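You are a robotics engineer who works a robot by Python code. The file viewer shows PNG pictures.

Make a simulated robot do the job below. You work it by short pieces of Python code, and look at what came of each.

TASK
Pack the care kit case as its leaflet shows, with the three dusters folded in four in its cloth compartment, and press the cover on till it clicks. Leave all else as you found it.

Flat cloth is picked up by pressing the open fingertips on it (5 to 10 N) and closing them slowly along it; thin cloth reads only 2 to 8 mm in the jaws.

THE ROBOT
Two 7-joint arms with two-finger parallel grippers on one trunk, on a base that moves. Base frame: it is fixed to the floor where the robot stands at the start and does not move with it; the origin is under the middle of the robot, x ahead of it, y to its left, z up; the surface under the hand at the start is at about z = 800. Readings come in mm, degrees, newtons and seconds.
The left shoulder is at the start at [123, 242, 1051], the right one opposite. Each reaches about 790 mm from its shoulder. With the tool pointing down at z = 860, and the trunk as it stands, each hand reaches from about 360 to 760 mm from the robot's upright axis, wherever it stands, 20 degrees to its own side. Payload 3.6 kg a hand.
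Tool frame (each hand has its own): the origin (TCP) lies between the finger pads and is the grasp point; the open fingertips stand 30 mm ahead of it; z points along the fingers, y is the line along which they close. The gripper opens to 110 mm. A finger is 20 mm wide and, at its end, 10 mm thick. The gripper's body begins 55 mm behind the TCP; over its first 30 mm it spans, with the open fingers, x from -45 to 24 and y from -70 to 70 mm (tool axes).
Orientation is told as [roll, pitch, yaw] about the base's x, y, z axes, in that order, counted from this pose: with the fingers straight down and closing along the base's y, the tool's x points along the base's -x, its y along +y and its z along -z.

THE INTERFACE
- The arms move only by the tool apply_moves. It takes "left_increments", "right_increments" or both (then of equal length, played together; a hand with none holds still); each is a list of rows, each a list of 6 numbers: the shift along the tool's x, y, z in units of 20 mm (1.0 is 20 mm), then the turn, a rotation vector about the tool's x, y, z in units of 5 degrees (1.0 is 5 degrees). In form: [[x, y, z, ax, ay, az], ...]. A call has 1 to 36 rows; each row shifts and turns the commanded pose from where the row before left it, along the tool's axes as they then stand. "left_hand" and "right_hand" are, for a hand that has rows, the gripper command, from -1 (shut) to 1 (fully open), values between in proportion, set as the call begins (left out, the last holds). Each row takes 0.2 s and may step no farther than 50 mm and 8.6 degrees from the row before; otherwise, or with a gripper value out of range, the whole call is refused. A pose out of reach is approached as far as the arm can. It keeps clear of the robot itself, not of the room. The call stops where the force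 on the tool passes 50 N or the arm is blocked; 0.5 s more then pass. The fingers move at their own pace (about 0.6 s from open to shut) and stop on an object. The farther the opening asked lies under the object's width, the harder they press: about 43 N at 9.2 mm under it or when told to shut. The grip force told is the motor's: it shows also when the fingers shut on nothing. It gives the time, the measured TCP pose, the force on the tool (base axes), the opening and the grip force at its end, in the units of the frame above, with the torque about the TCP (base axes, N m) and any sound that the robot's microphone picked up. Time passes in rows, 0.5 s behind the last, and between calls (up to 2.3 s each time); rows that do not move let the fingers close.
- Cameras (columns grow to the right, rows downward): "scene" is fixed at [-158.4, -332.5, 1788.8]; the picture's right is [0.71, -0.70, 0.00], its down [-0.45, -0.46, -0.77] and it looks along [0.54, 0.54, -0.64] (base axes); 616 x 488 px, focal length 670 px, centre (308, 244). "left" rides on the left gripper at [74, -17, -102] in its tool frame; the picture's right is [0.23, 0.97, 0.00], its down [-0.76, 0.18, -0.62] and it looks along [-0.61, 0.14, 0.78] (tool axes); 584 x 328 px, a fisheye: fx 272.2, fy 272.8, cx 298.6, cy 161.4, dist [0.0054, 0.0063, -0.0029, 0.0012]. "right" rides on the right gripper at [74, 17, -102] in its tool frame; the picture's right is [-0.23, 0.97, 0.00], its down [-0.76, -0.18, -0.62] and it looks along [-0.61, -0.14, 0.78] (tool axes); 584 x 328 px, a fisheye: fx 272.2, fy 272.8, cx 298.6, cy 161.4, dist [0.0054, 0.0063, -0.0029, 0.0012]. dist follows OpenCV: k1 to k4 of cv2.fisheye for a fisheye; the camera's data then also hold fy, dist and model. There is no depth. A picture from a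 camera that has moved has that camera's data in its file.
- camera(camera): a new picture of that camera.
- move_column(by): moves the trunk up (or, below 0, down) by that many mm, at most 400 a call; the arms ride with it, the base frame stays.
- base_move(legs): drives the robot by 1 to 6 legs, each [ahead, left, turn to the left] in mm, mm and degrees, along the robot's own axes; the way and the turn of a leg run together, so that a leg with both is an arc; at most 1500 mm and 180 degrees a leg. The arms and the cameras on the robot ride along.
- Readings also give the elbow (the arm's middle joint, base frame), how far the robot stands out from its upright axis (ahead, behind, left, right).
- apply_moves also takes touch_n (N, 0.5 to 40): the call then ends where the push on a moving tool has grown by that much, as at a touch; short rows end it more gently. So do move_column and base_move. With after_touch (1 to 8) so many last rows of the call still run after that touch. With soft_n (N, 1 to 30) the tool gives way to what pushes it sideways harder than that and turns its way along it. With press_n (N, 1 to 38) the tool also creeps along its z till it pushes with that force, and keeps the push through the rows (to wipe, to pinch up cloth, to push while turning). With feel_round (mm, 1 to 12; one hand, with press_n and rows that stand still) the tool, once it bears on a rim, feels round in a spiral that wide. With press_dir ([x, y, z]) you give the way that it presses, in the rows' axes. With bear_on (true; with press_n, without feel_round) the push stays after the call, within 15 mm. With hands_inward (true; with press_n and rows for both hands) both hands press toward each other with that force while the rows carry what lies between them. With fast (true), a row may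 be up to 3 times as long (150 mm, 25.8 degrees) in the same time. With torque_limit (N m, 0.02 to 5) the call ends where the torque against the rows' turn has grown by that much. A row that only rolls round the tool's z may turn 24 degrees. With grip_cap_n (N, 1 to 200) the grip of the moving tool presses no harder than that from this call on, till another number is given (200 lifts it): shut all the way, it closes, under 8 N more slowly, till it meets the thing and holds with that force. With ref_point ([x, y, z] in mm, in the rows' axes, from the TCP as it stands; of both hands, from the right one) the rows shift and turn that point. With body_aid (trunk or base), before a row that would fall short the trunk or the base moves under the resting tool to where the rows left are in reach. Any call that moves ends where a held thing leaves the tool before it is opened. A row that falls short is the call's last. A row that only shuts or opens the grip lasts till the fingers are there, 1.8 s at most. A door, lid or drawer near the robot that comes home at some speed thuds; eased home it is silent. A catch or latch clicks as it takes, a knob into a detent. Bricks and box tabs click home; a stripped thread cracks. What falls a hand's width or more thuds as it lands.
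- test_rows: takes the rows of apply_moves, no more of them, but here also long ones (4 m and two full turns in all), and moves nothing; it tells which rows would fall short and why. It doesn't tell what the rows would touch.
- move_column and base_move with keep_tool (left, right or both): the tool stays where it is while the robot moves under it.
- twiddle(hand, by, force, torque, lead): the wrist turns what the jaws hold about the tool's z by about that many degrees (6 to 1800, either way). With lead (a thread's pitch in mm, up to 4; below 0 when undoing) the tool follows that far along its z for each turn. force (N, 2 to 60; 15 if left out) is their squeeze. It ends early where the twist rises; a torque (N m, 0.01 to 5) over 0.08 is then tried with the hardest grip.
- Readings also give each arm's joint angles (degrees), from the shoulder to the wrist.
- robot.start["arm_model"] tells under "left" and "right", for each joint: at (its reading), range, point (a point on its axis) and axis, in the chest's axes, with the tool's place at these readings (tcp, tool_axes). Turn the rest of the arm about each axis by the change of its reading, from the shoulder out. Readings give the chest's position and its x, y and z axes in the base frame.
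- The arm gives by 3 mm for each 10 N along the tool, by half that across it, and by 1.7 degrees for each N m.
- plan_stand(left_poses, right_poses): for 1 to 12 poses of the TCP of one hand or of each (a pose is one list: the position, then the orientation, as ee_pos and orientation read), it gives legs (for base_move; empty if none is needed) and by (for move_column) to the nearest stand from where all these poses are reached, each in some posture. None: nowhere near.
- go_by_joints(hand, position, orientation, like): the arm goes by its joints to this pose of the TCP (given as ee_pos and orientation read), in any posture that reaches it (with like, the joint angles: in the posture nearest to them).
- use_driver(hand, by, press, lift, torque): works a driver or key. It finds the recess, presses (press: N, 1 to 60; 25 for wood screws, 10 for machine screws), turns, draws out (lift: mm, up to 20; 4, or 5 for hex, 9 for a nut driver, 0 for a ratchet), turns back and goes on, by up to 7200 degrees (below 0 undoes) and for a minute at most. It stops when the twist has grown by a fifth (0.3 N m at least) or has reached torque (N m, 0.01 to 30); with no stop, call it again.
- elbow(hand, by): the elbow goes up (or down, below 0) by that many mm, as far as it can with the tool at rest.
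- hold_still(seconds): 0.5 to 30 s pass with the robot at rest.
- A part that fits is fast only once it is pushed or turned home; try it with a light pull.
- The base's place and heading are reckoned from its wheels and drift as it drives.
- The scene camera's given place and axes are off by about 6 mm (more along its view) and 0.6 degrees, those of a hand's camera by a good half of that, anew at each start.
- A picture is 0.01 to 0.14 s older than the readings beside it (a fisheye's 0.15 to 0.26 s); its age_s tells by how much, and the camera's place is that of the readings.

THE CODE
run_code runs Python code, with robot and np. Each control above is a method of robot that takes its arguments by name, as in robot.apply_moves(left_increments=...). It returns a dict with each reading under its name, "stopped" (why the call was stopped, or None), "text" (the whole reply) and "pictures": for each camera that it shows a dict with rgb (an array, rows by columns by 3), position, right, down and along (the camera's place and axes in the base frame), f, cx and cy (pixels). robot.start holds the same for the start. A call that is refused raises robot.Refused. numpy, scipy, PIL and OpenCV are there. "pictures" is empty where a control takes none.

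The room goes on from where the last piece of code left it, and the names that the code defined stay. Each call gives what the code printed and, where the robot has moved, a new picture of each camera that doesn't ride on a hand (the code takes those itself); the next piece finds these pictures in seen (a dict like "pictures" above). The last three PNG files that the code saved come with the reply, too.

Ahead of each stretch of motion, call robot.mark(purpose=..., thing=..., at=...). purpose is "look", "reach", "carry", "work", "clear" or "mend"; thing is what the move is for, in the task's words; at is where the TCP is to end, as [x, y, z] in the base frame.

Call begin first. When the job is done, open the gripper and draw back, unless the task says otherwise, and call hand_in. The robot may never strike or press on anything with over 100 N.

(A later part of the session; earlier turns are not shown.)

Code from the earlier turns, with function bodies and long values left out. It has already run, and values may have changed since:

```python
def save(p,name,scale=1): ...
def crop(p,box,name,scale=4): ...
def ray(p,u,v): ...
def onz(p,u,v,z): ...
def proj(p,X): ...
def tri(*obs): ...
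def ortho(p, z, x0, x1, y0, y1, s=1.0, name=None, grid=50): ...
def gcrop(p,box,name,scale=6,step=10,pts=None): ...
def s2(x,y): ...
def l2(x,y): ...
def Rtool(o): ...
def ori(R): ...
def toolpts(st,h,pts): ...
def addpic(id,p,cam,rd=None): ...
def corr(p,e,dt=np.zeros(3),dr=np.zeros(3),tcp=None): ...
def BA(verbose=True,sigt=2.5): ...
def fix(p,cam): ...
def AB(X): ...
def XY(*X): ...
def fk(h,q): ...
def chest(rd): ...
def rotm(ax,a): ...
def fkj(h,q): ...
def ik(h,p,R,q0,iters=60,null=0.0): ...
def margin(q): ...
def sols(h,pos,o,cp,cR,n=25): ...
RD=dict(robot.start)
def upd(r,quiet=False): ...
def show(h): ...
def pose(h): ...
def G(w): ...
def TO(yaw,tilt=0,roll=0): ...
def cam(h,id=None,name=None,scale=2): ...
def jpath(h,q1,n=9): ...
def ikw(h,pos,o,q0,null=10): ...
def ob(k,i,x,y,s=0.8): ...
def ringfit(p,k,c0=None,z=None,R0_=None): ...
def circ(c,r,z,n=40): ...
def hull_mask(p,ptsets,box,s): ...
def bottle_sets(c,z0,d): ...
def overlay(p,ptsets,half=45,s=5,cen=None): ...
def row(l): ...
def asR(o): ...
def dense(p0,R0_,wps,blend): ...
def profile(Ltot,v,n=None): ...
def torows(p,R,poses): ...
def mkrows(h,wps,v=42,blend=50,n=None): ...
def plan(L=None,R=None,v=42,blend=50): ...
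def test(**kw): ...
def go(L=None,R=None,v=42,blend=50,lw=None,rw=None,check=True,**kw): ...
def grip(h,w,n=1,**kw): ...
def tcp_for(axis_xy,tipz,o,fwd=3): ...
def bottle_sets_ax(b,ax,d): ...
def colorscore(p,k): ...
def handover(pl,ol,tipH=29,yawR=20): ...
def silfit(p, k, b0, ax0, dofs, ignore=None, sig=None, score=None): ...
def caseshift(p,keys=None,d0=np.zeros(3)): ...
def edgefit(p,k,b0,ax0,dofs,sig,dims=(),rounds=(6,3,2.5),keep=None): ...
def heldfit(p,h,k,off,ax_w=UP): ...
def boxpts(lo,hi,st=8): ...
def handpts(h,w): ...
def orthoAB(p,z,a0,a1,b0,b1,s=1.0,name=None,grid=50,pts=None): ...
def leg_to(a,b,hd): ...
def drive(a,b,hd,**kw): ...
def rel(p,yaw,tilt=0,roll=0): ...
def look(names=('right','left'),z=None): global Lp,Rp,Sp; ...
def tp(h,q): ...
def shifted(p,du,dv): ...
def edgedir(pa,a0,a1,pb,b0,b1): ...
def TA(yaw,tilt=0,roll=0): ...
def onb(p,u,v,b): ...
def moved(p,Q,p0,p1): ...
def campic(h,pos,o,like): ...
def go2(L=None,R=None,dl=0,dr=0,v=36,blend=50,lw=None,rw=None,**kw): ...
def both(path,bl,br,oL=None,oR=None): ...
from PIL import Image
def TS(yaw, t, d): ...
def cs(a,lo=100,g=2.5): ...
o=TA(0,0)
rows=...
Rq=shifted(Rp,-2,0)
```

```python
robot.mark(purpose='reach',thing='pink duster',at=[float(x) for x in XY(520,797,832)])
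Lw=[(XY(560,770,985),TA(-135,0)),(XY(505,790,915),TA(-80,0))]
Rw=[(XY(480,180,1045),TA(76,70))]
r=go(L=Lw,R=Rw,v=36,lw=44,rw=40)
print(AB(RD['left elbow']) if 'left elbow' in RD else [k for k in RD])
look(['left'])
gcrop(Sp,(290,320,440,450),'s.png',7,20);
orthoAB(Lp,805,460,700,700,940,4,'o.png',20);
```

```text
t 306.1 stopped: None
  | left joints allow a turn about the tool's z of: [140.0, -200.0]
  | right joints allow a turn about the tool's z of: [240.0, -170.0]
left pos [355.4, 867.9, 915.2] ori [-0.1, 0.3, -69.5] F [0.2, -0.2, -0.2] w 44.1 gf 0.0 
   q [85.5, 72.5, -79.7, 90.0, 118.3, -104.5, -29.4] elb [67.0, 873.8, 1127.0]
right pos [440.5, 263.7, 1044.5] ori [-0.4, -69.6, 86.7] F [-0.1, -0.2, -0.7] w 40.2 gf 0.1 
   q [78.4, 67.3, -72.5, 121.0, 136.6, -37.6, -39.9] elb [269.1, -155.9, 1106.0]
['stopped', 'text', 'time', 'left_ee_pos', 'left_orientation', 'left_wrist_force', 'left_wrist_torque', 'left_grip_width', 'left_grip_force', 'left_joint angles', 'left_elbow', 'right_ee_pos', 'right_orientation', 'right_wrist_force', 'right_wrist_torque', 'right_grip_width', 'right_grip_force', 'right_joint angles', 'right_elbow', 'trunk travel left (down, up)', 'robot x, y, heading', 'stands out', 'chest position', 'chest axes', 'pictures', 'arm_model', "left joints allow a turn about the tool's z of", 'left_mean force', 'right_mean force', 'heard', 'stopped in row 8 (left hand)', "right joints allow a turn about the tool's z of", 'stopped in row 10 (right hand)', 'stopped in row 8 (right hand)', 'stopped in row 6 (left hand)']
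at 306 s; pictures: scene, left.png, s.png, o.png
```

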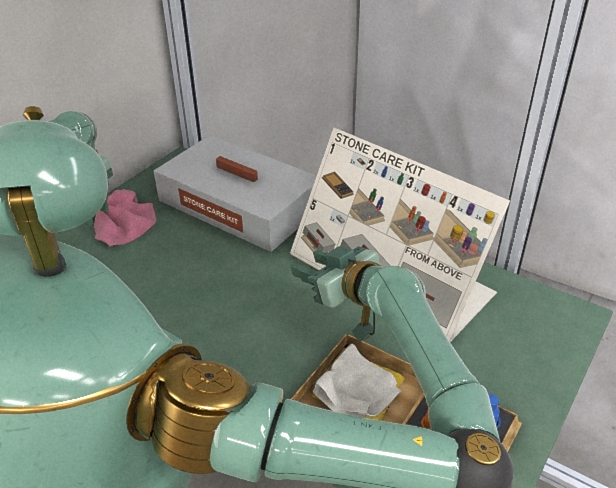

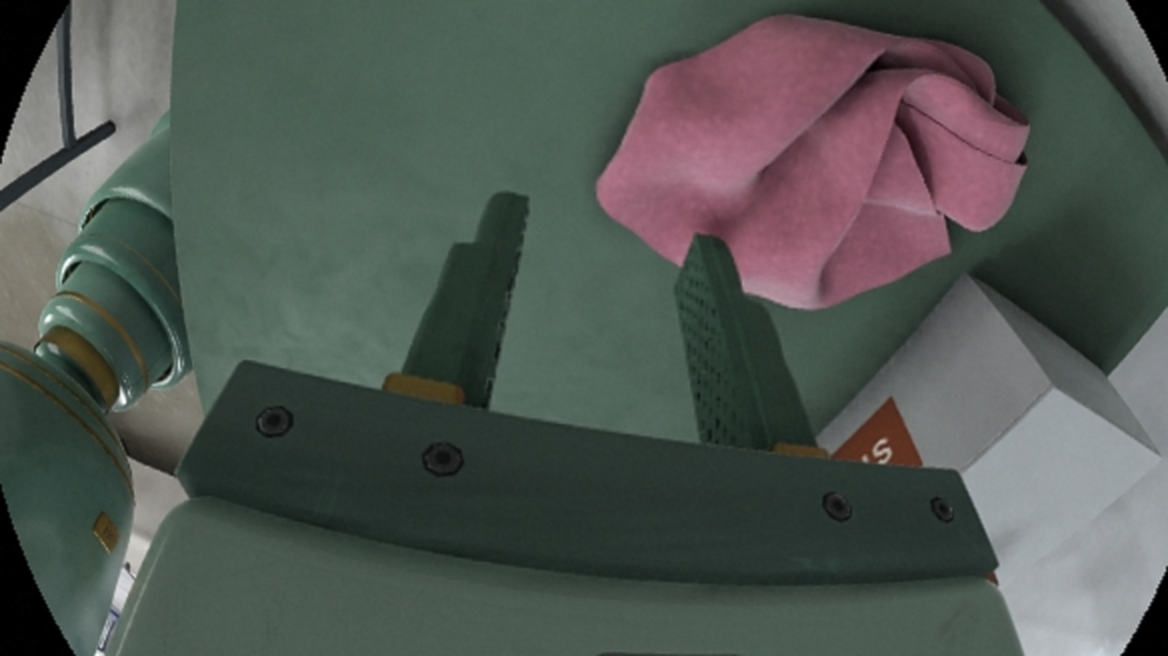

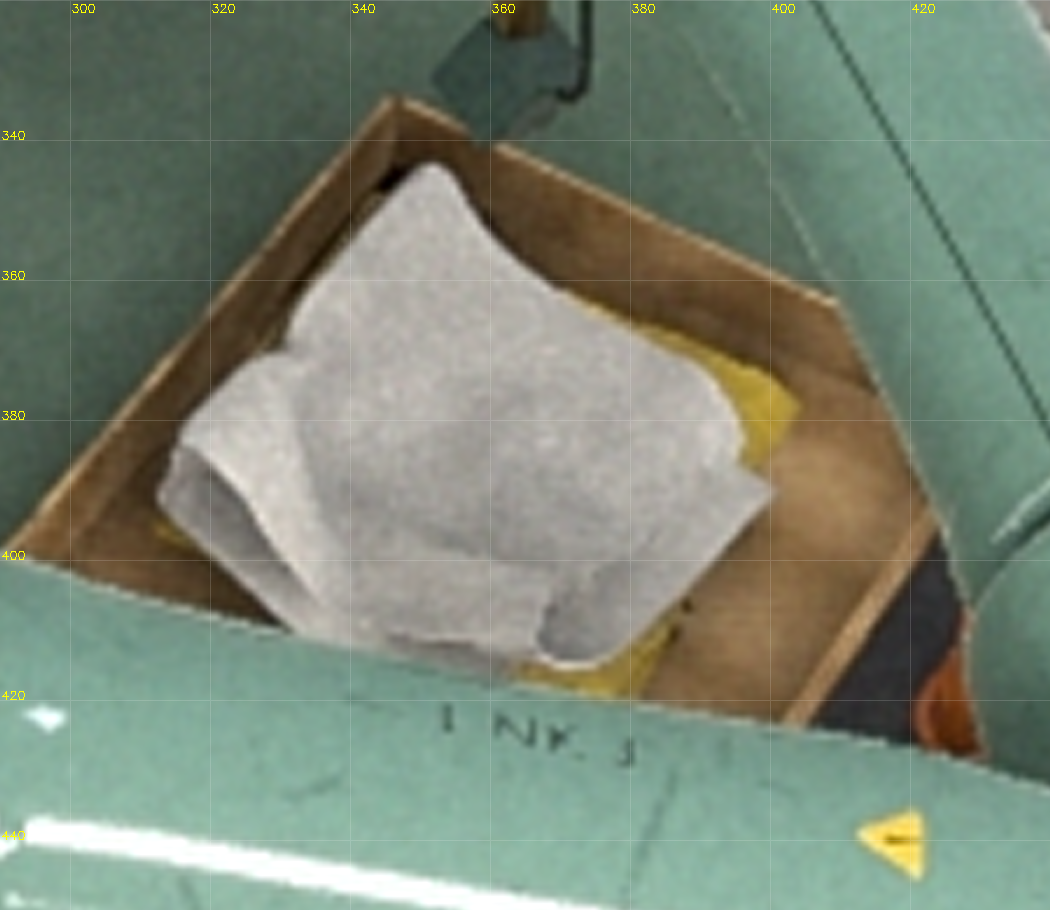

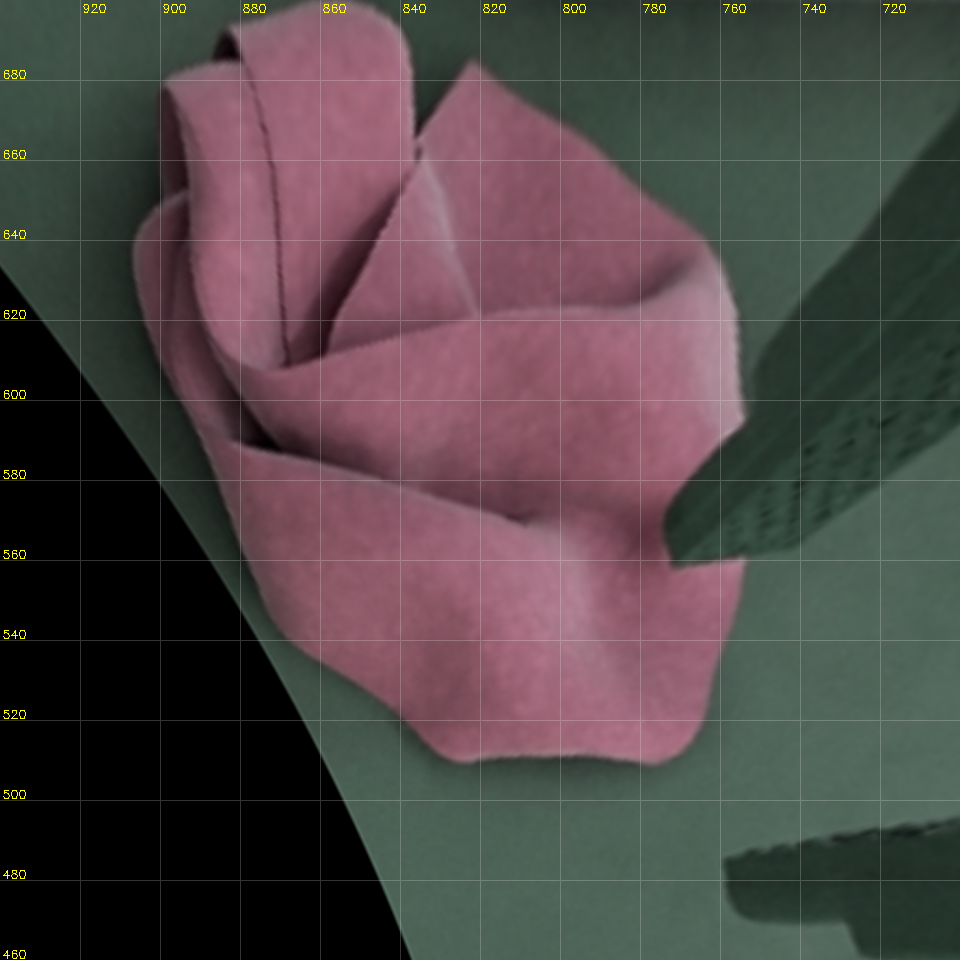

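```python
r=go(L=[(XY(524,798,850),TA(-88,0))],v=22)
robot.mark(purpose='work',thing='pink duster',at=[float(x) for x in XY(524,798,832)])
r=upd(robot.apply_moves(left_increments=[[0,0,0.2,0,0,0]]*4+[[0]*6]*2,press_n=6)); show('left')
cam('left',name='l1.png')
p,R=pose('left')
if p[2]<842:
    r=upd(robot.apply_moves(left_increments=[[0]*6]*7,left_hand=-1,press_n=6,grip_cap_n=200)); show('left')
look(['left'])
```

```text
t 307.7 stopped: None
  | left joints allow a turn about the tool's z of: [120.0, -220.0]
left pos [372.9, 878.3, 850.3] ori [0.2, 0.1, -78.0] F [0.2, -0.2, -0.1] w 44.1 gf 0.0 
   q [79.6, 67.1, -82.0, 80.4, 111.5, -92.9, -46.8] elb [90.0, 865.0, 1104.1]
t 309.1 stopped: None
  | left joints allow a turn about the tool's z of: [120.0, -220.0]
left pos [373.3, 878.5, 831.3] ori [0.6, -0.1, -77.9] F [0.3, 0.1, 7.7] w 44.1 gf 1.1 
   q [77.0, 66.1, -81.7, 78.7, 109.6, -89.2, -48.9] elb [91.9, 862.9, 1097.1]
t 311.1 stopped: None
  | left joints allow a turn about the tool's z of: [120.0, -220.0]
left pos [373.5, 878.3, 831.4] ori [0.3, -0.2, -77.9] F [1.3, 0.5, 7.1] w 2.7 gf 42.9 
   q [77.1, 66.0, -81.7, 78.4, 109.9, -89.7, -48.9] elb [92.9, 862.9, 1095.9]
at 311 s; pictures: scene, l1.png, left.png
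```

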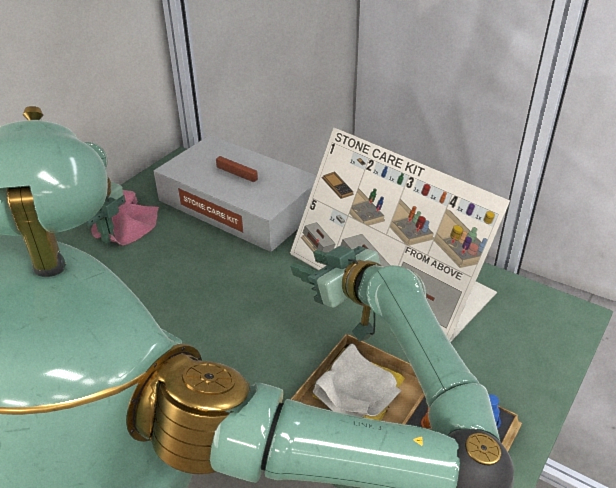

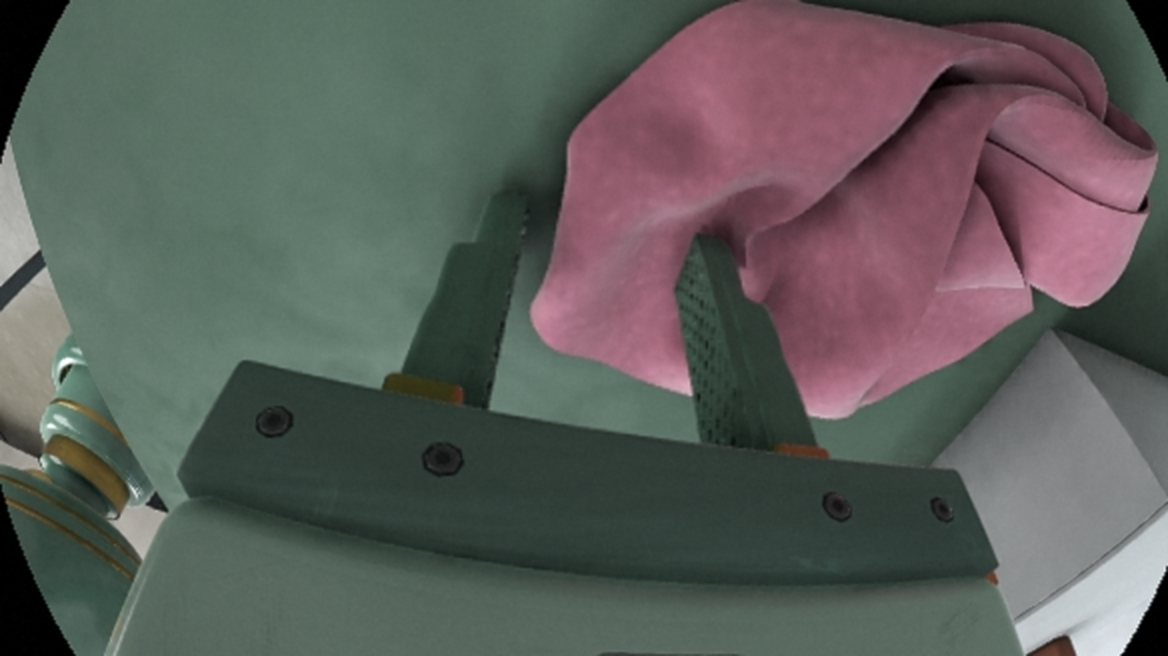

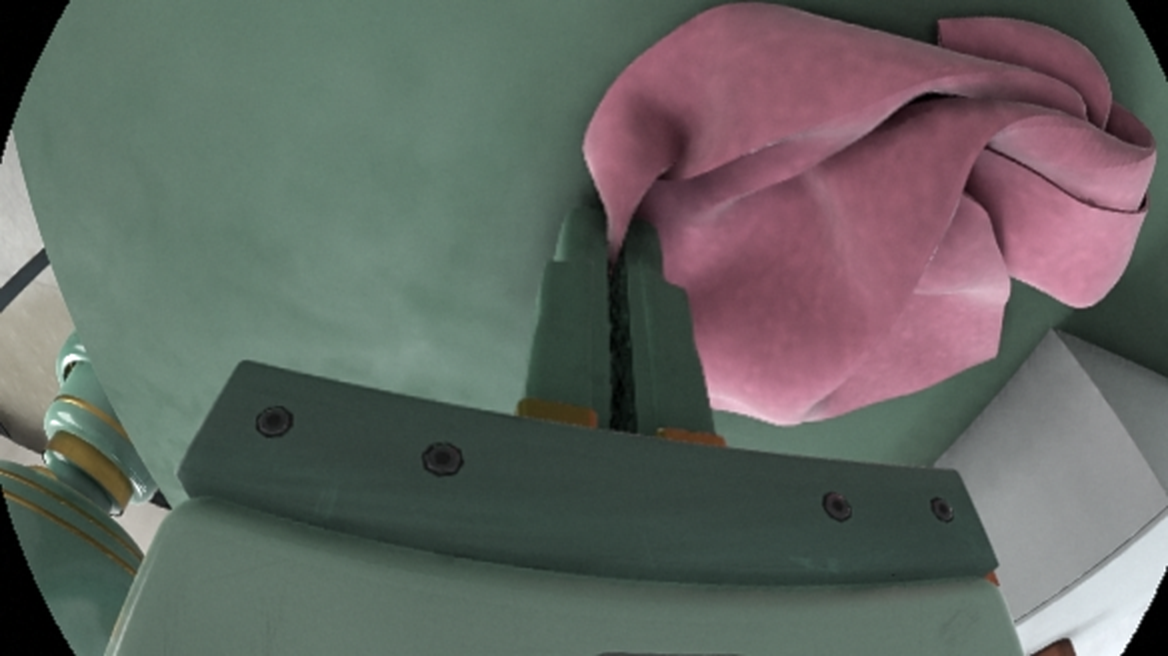

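```python
robot.mark(purpose='carry',thing='pink duster',at=[float(x) for x in XY(550,385,1270)])
r=go(L=[(XY(530,790,960),TA(-88,0)),(XY(535,700,1120),TS(-85,8,-40)),(XY(550,385,1270),TS(-80,20,-50))],v=30,blend=80)
upd(robot.hold_still(seconds=0.5))
look(['left','right'])
gcrop(Sp,(170,70,330,290),'s.png',5,20);
```

```text
t 316.6 stopped: None
  | left joints allow a turn about the tool's z of: [220.0, -170.0]
left pos [474.1, 478.0, 1266.4] ori [9.8, -17.2, -71.4] F [1.5, -0.4, -0.5] w 2.7 gf 42.8 
   q [129.9, 20.7, -80.4, 72.7, 150.3, -119.3, 19.6] elb [241.0, 695.9, 1308.0]
t 317.4 stopped: None
at 319 s; pictures: scene, left.png, right.png, s.png
```

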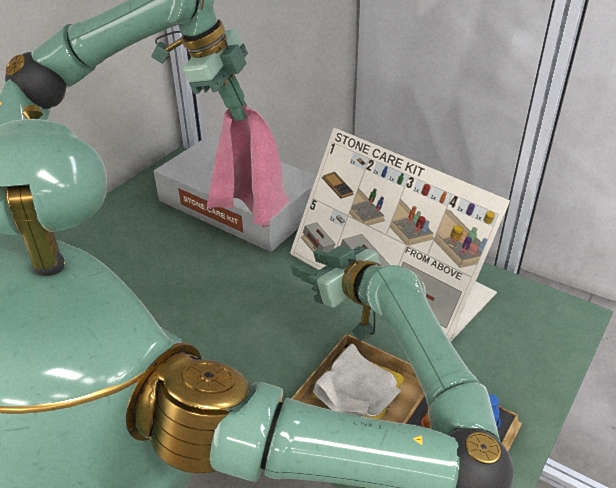

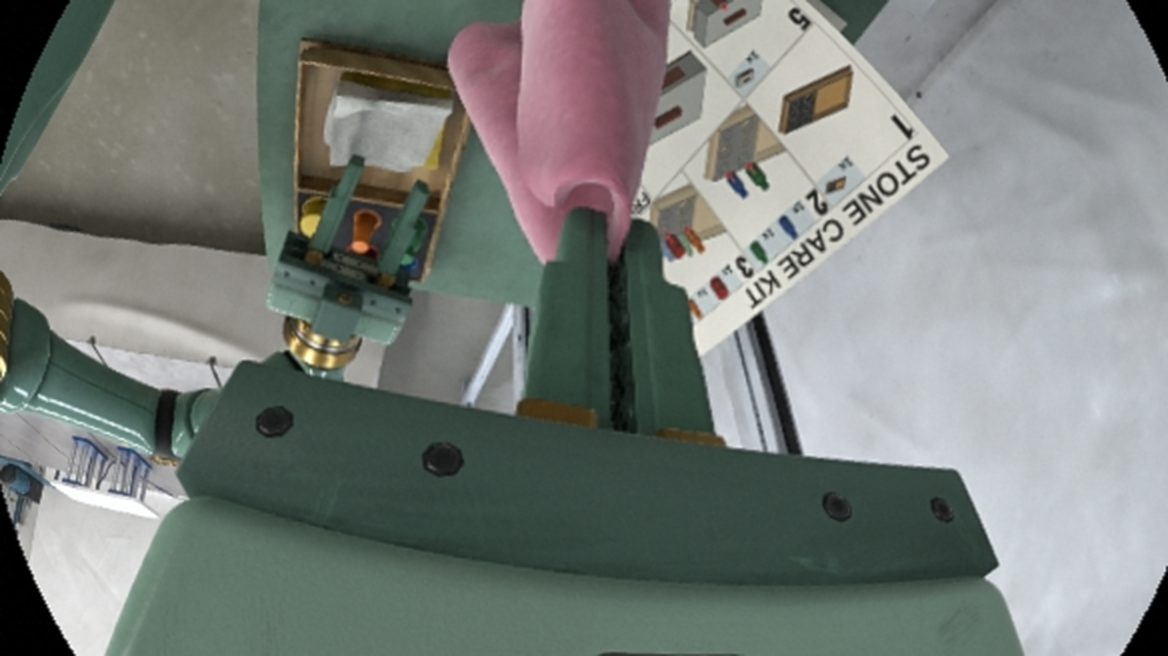

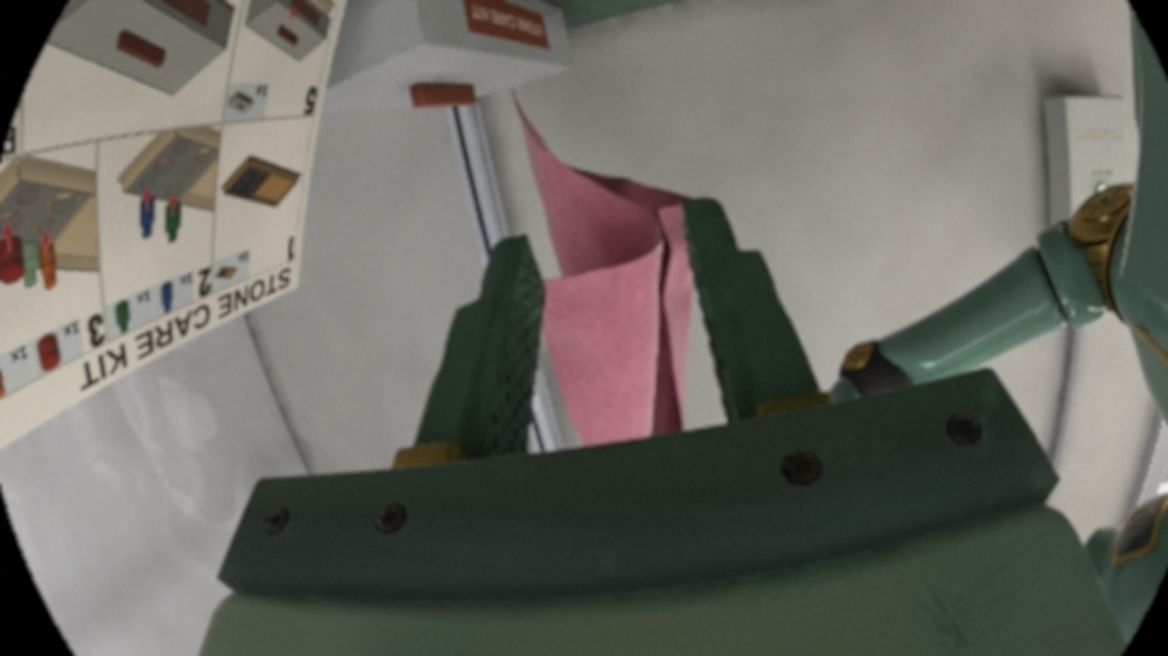

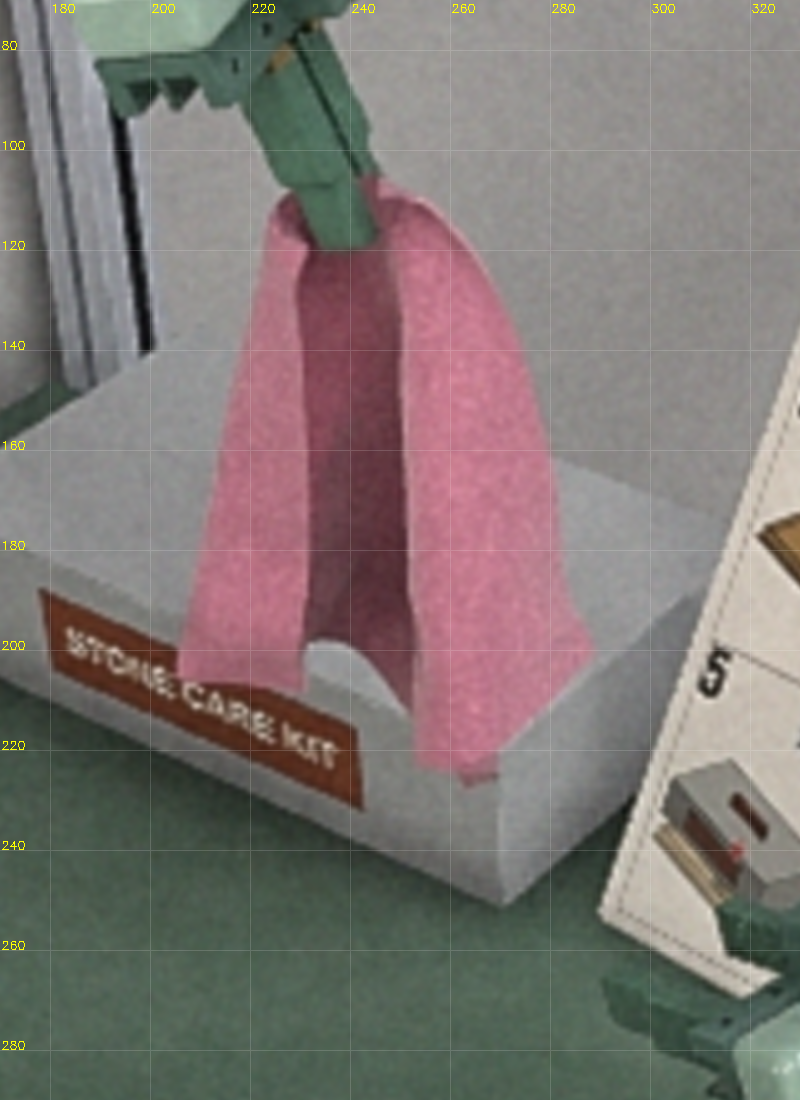

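```python
look([])
Sq=shifted(Sp,3,1); Lq=shifted(Lp,2,0); Rq=shifted(Rp,-2,0)
pin=tp('left',[[0,0,25]])[0]; print(AB(pin))
for s_ in [(263,227),(253,223),(288,200),(231,208),(206,205),(269,220)]:
    out=[]
    for r_ in [(257.5,46.5),(330,104),(331,122),(270,140),(345,100),(310,89)]:
        X,e=tri((Rq,*r_),(Sq,*s_))
        if e[0]<8: out.append((r_,AB(X).round(0).tolist(),round(e[0],1),round(np.linalg.norm(X-pin)),proj(Lq,X).round(0).tolist()))
    print(s_,out)
gcrop(Rp,(240,30,370,230),'r.png',5,10);
gcrop(Sp,(195,170,300,240),'s.png',10,10);
```

```text
[ 556.9  378.  1243.3]
(263, 227) [((257.5, 46.5), [593.0, 387.0, 963.0], 5.7, 282, [309.0, -27.0]), ((331, 122), [501.0, 308.0, 1058.0], 4.4, 205, [216.0, 34.0])]
(253, 223) [((257.5, 46.5), [604.0, 419.0, 956.0], 1.8, 293, [326.0, -45.0]), ((330, 104), [508.0, 339.0, 1047.0], 6.9, 206, [229.0, 9.0]), ((331, 122), [503.0, 329.0, 1060.0], 0.9, 197, [221.0, 20.0]), ((310, 89), [529.0, 356.0, 1028.0], 5.2, 218, [253.0, -6.0])]
(288, 200) []
(231, 208) [((257.5, 46.5), [640.0, 505.0, 941.0], 2.4, 338, [377.0, -87.0]), ((330, 104), [519.0, 397.0, 1053.0], 4.4, 195, [256.0, -34.0]), ((331, 122), [513.0, 384.0, 1069.0], 2.8, 180, [244.0, -20.0]), ((310, 89), [545.0, 419.0, 1030.0], 2.2, 217, [287.0, -50.0])]
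(206, 205) [((345, 100), [504.0, 442.0, 1054.0], 0.8, 206, [257.0, -79.0])]
(269, 220) []
at 319 s; pictures: r.png, s.png
```

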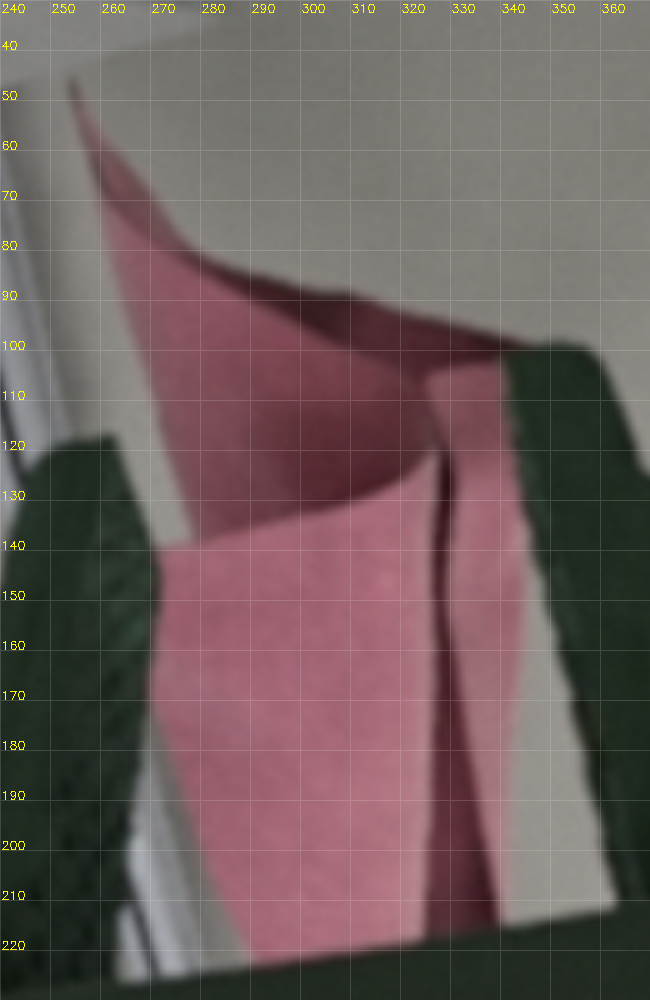

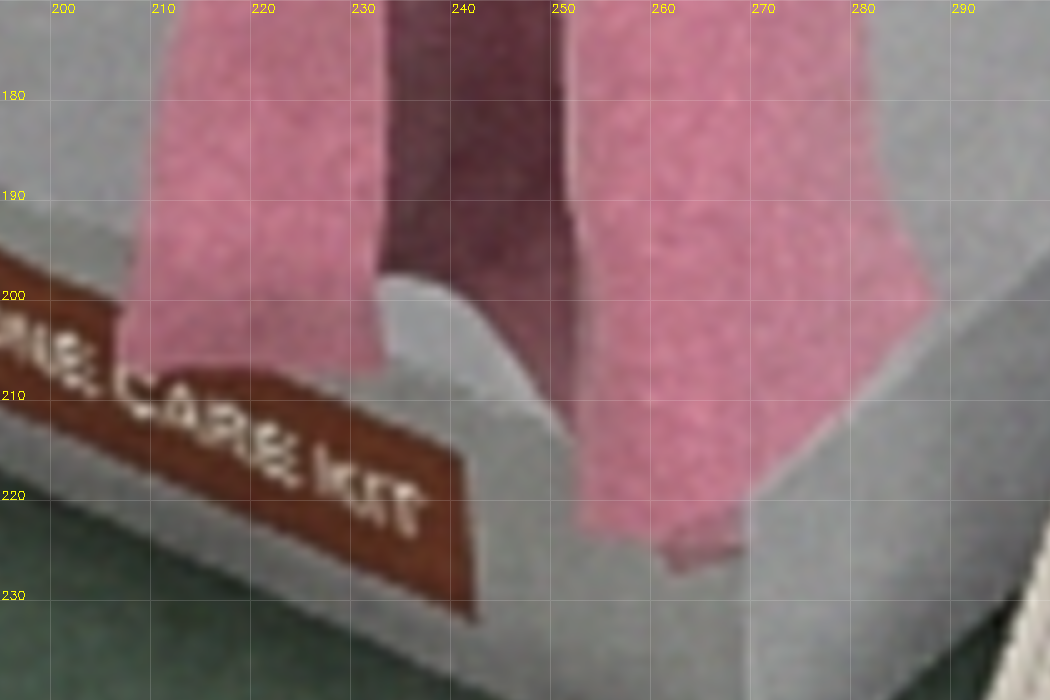

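```python
X,e=tri((Rq,259,142),(Sq,288,200)); print(AB(X),e,np.linalg.norm(X-pin),proj(Lq,X))
X2,e=tri((Rq,327,120),(Sq,253,223)); print(AB(X2),e)
d=AB(X)-AB(X2); print('dir',np.degrees(np.arctan2(d[1],d[0])))
for ang in (-70,-80):
    c,s=np.cos(np.radians(ang)),np.sin(np.radians(ang)); v=(AB(X)-AB(pin))[:2]; print(ang,[c*v[0]-s*v[1],s*v[0]+c*v[1]])
test(L=[(XY(585,390,1255),TS(-155,16,-60))],R=[(XY(512,240,1062),TA(85,80))])
```

```text
[ 581.3  312.7 1068.1] [4.522300711944864, 4.520390080387107] 188.55941076947204 [283.2  53. ]
[ 506.4  331.6 1057.7] [0.21737602314410928, 0.18695029475100483]
dir -14.183585458264302
-70 [np.float64(-53.05387766735764), np.float64(-45.187804698592984)]
-80 [np.float64(-60.09464999285488), np.float64(-35.28859123367495)]
13 rows: every row is in reach
at 319 s; pictures: scene
```

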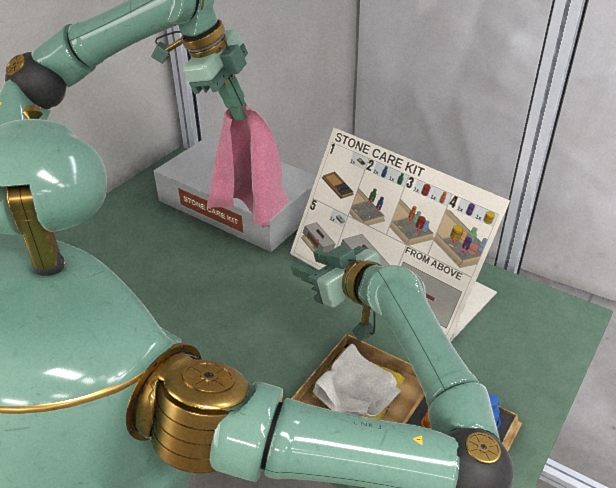

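```python
robot.mark(purpose='reach',thing='pink duster',at=[float(x) for x in XY(533,335,1060)])
r=go(L=[(XY(585,392,1255),TS(-155,16,-60))],R=[(XY(525,250,1064),TA(86,82))],v=32)
upd(robot.hold_still(seconds=0.5))
look(['left','right'])
gcrop(Sp,(190,150,320,280),'s.png',7,10);
```

```text
t 322.7 stopped: None
  | left joints allow a turn about the tool's z of: [140.0, -240.0]
  | right joints allow a turn about the tool's z of: [230.0, -190.0]
left pos [505.9, 490.7, 1255.0] ori [16.2, 1.2, -144.7] F [1.2, -0.4, -0.1] w 2.7 gf 42.8 
   q [119.1, 12.5, -62.2, 58.5, 149.6, -143.0, -46.4] elb [276.8, 661.0, 1267.0]
right pos [471.8, 340.5, 1064.5] ori [1.0, -82.2, 95.4] F [0.3, -0.4, -0.5] w 40.2 gf 0.0 
   q [68.0, 46.2, -58.1, 103.4, 147.2, -48.9, -49.8] elb [322.0, -75.7, 1041.9]
t 323.6 stopped: None
at 324 s; pictures: scene, left.png, right.png, s.png
```

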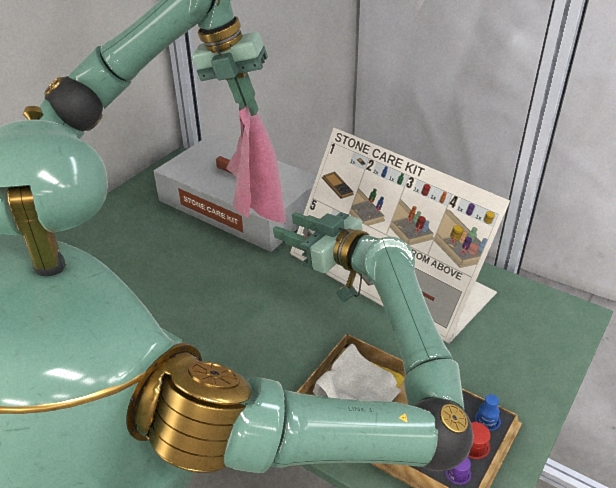

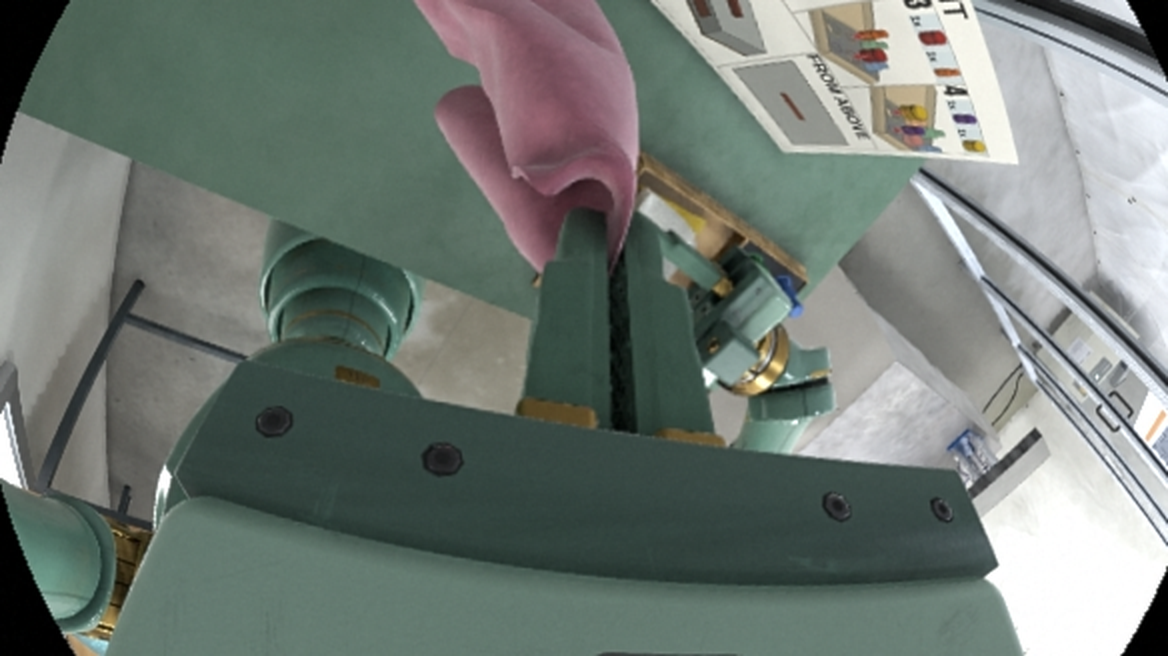

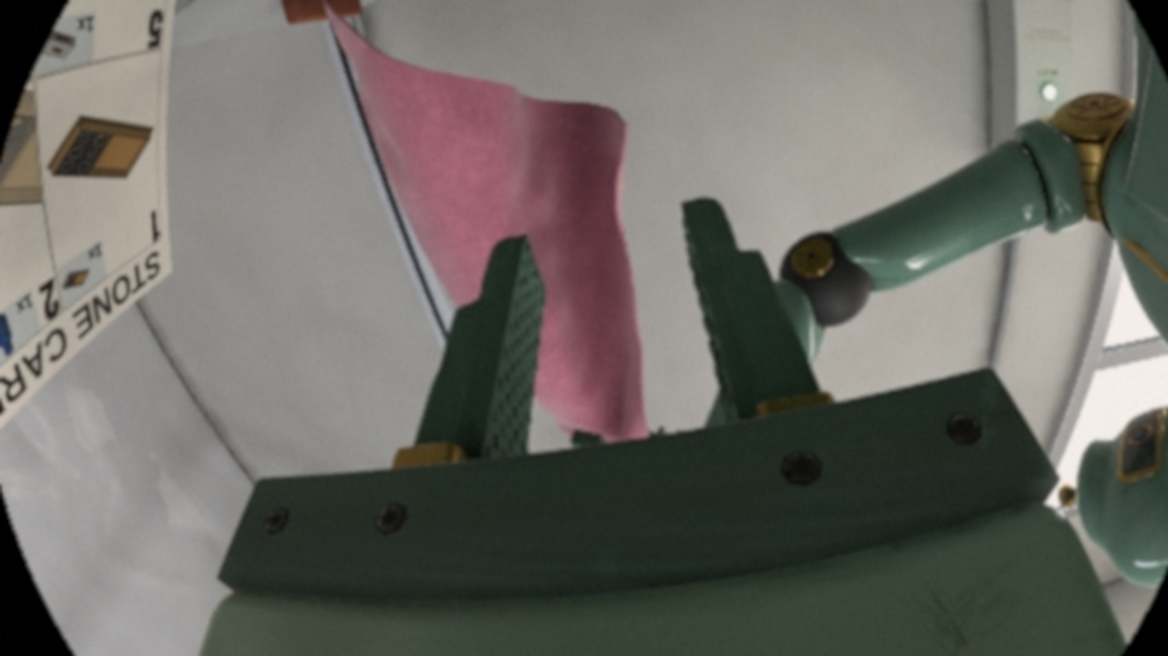

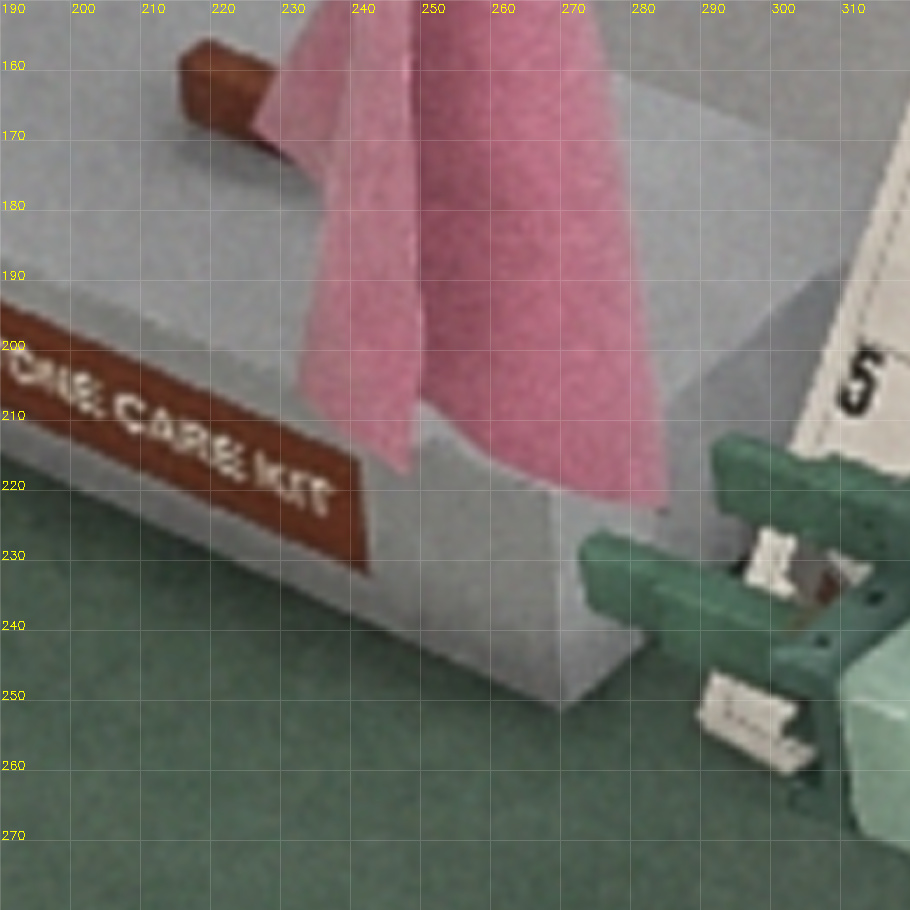

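```python
look([])
print(np.round(proj(Sp,tp('right',[[10,20,30],[-10,20,30],[10,30,30],[-10,30,30],[10,-20,30],[-10,-20,30],[-10,-30,30]])),1))
Sq=shifted(Sp,3,0); Lq=shifted(Lp,2,0); Rq=shifted(Rp,-2,0)
pin=tp('left',[[0,0,25]])[0]; p,R=pose('right'); print(AB(pin))
for s_ in [(248.5,217.5),(232.5,206),(285,223),(250,207),(226,168)]:
    out=[]
    for r_ in [(260,44),(312,60),(163,2),(303,53)]:
        X,e=tri((Rq,*r_),(Sq,*s_))
        if e[0]<8: out.append((r_,AB(X).round(0).tolist(),round(e[0],1),round(np.linalg.norm(X-pin)),proj(Lq,X).round(0).tolist(),((X-p)@R).round(0).tolist()))
    print(s_,out)
Image.fromarray(cs(gcrop(Rp,(150,0,350,230),None,5,20),40,1.6)).save('r.png');
gcrop(Lp,(200,0,340,150),'l.png',6,10);
gcrop(Sp,(215,90,300,235),'s.png',7,10);
```

```text
[[273.4 235.1]
 [271.7 225.6]
 [269.7 237.9]
 [268.  228.4]
 [287.9 224. ]
 [286.4 214.6]
 [290.  212. ]]
[ 588.9  386.3 1231. ]
(248.5, 217.5) [((260, 44), [560.0, 383.0, 1018.0], 5.9, 215, [243.0, 56.0], [28.0, -26.0, 140.0]), ((312, 60), [524.0, 359.0, 1043.0], 2.3, 201, [246.0, 96.0], [7.0, 8.0, 110.0]), ((303, 53), [530.0, 364.0, 1037.0], 2.3, 204, [244.0, 88.0], [12.0, 2.0, 117.0])]
(232.5, 206) [((260, 44), [571.0, 431.0, 1020.0], 7.2, 216, [215.0, 31.0], [19.0, -34.0, 187.0]), ((312, 60), [528.0, 399.0, 1050.0], 2.7, 191, [219.0, 82.0], [-6.0, 7.0, 149.0]), ((303, 53), [535.0, 406.0, 1043.0], 2.7, 197, [217.0, 71.0], [0.0, 0.0, 158.0])]
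(285, 223) [((163, 2), [633.0, 360.0, 959.0], 2.8, 277, [283.0, 11.0], [88.0, -101.0, 130.0])]
(250, 207) [((260, 44), [570.0, 394.0, 1024.0], 2.8, 208, [241.0, 47.0], [20.0, -36.0, 151.0])]
(226, 168) [((163, 2), [808.0, 665.0, 891.0], 1.8, 492, [181.0, -174.0], [113.0, -254.0, 453.0])]
at 324 s; pictures: r.png, l.png, s.png
```

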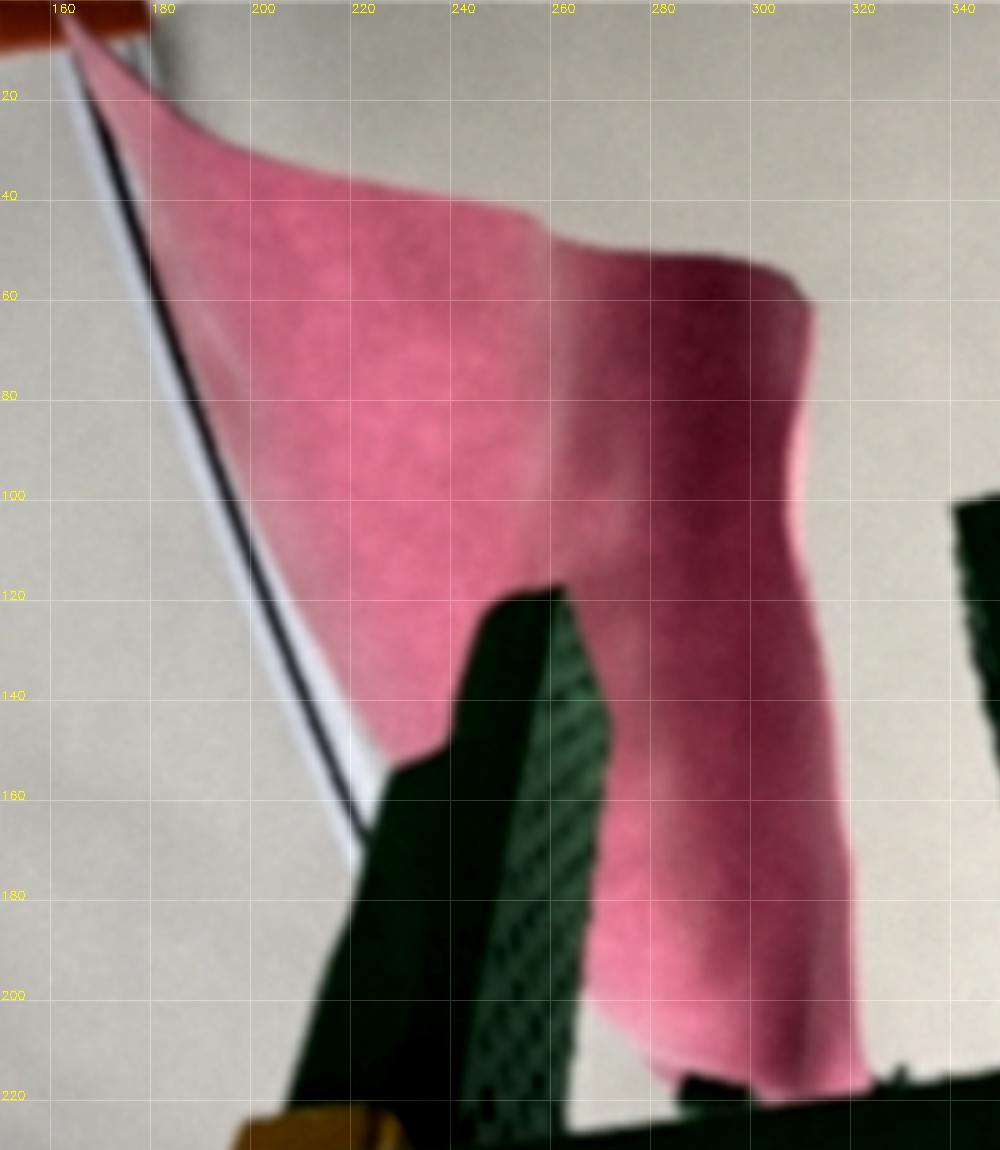

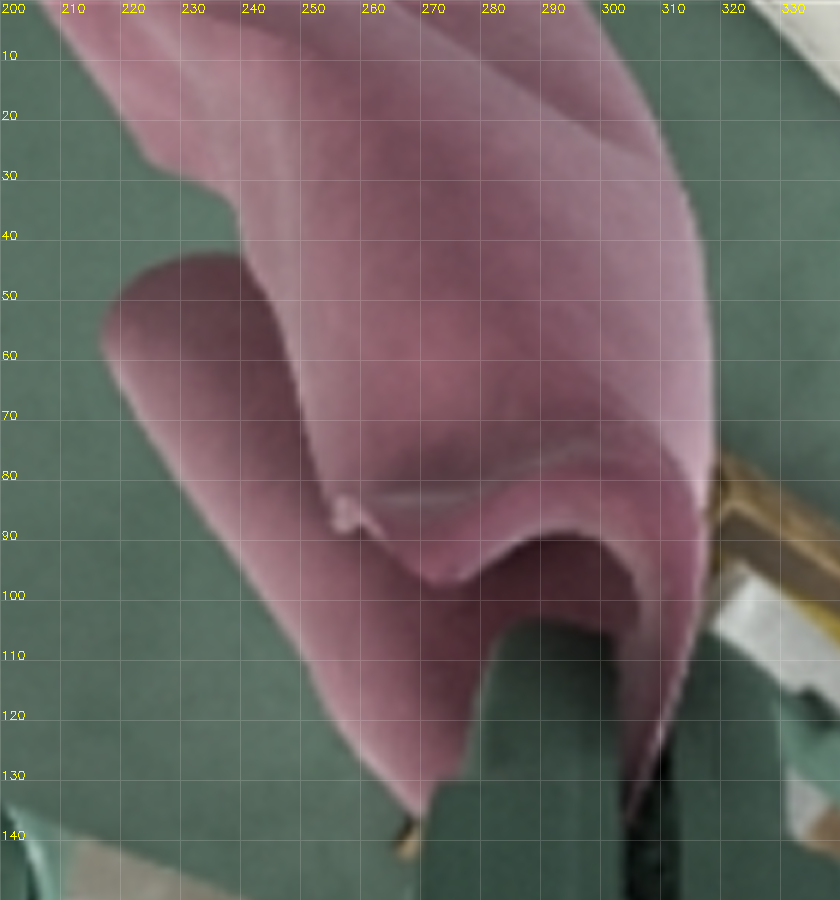

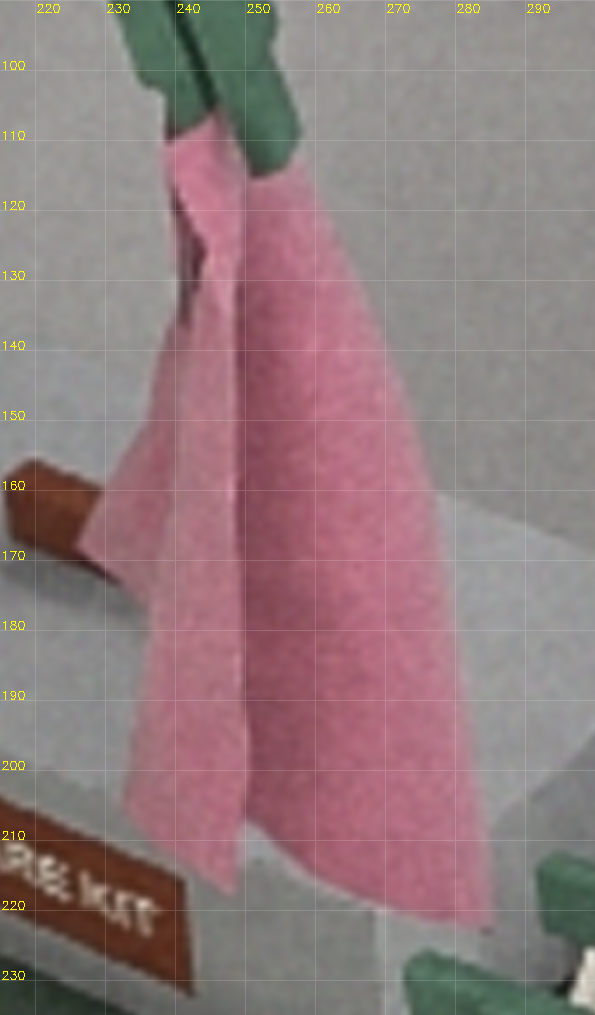

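```python
p,R=pose('right'); o=ori(R)
robot.mark(purpose='reach',thing='pink duster',at=[float(x) for x in p+R@np.array([-1,8,102.])])
r=go(R=[(p+R@np.array([0,8,40.]),o),(p+R@np.array([0,8,68.]),o)],v=22,rw=34,blend=20)
look([])
gcrop(Rp,(220,0,400,200),'r.png',5,20);
gcrop(Sp,(215,170,315,260),'s.png',9,10);
print(np.round(proj(Sp,tp('right',[[10,17,30],[-10,17,30],[10,27,30],[-10,27,30],[10,-17,30],[-10,-17,30],[-10,-27,30]])),1))
```

```text
t 325.3 stopped: None
  | right joints allow a turn about the tool's z of: [240.0, -150.0]
right pos [456.6, 405.7, 1055.5] ori [0.7, -82.1, 95.7] F [0.2, -0.1, -0.3] w 34.2 gf 0.1 
   q [70.3, 37.7, -63.4, 103.2, 135.9, -40.2, -45.4] elb [343.8, -34.1, 1033.9]
[[244.  226.2]
 [242.1 217. ]
 [240.2 228.9]
 [238.3 219.7]
 [256.5 217.3]
 [254.7 208. ]
 [258.3 205.5]]
at 325 s; pictures: scene, r.png, s.png
```

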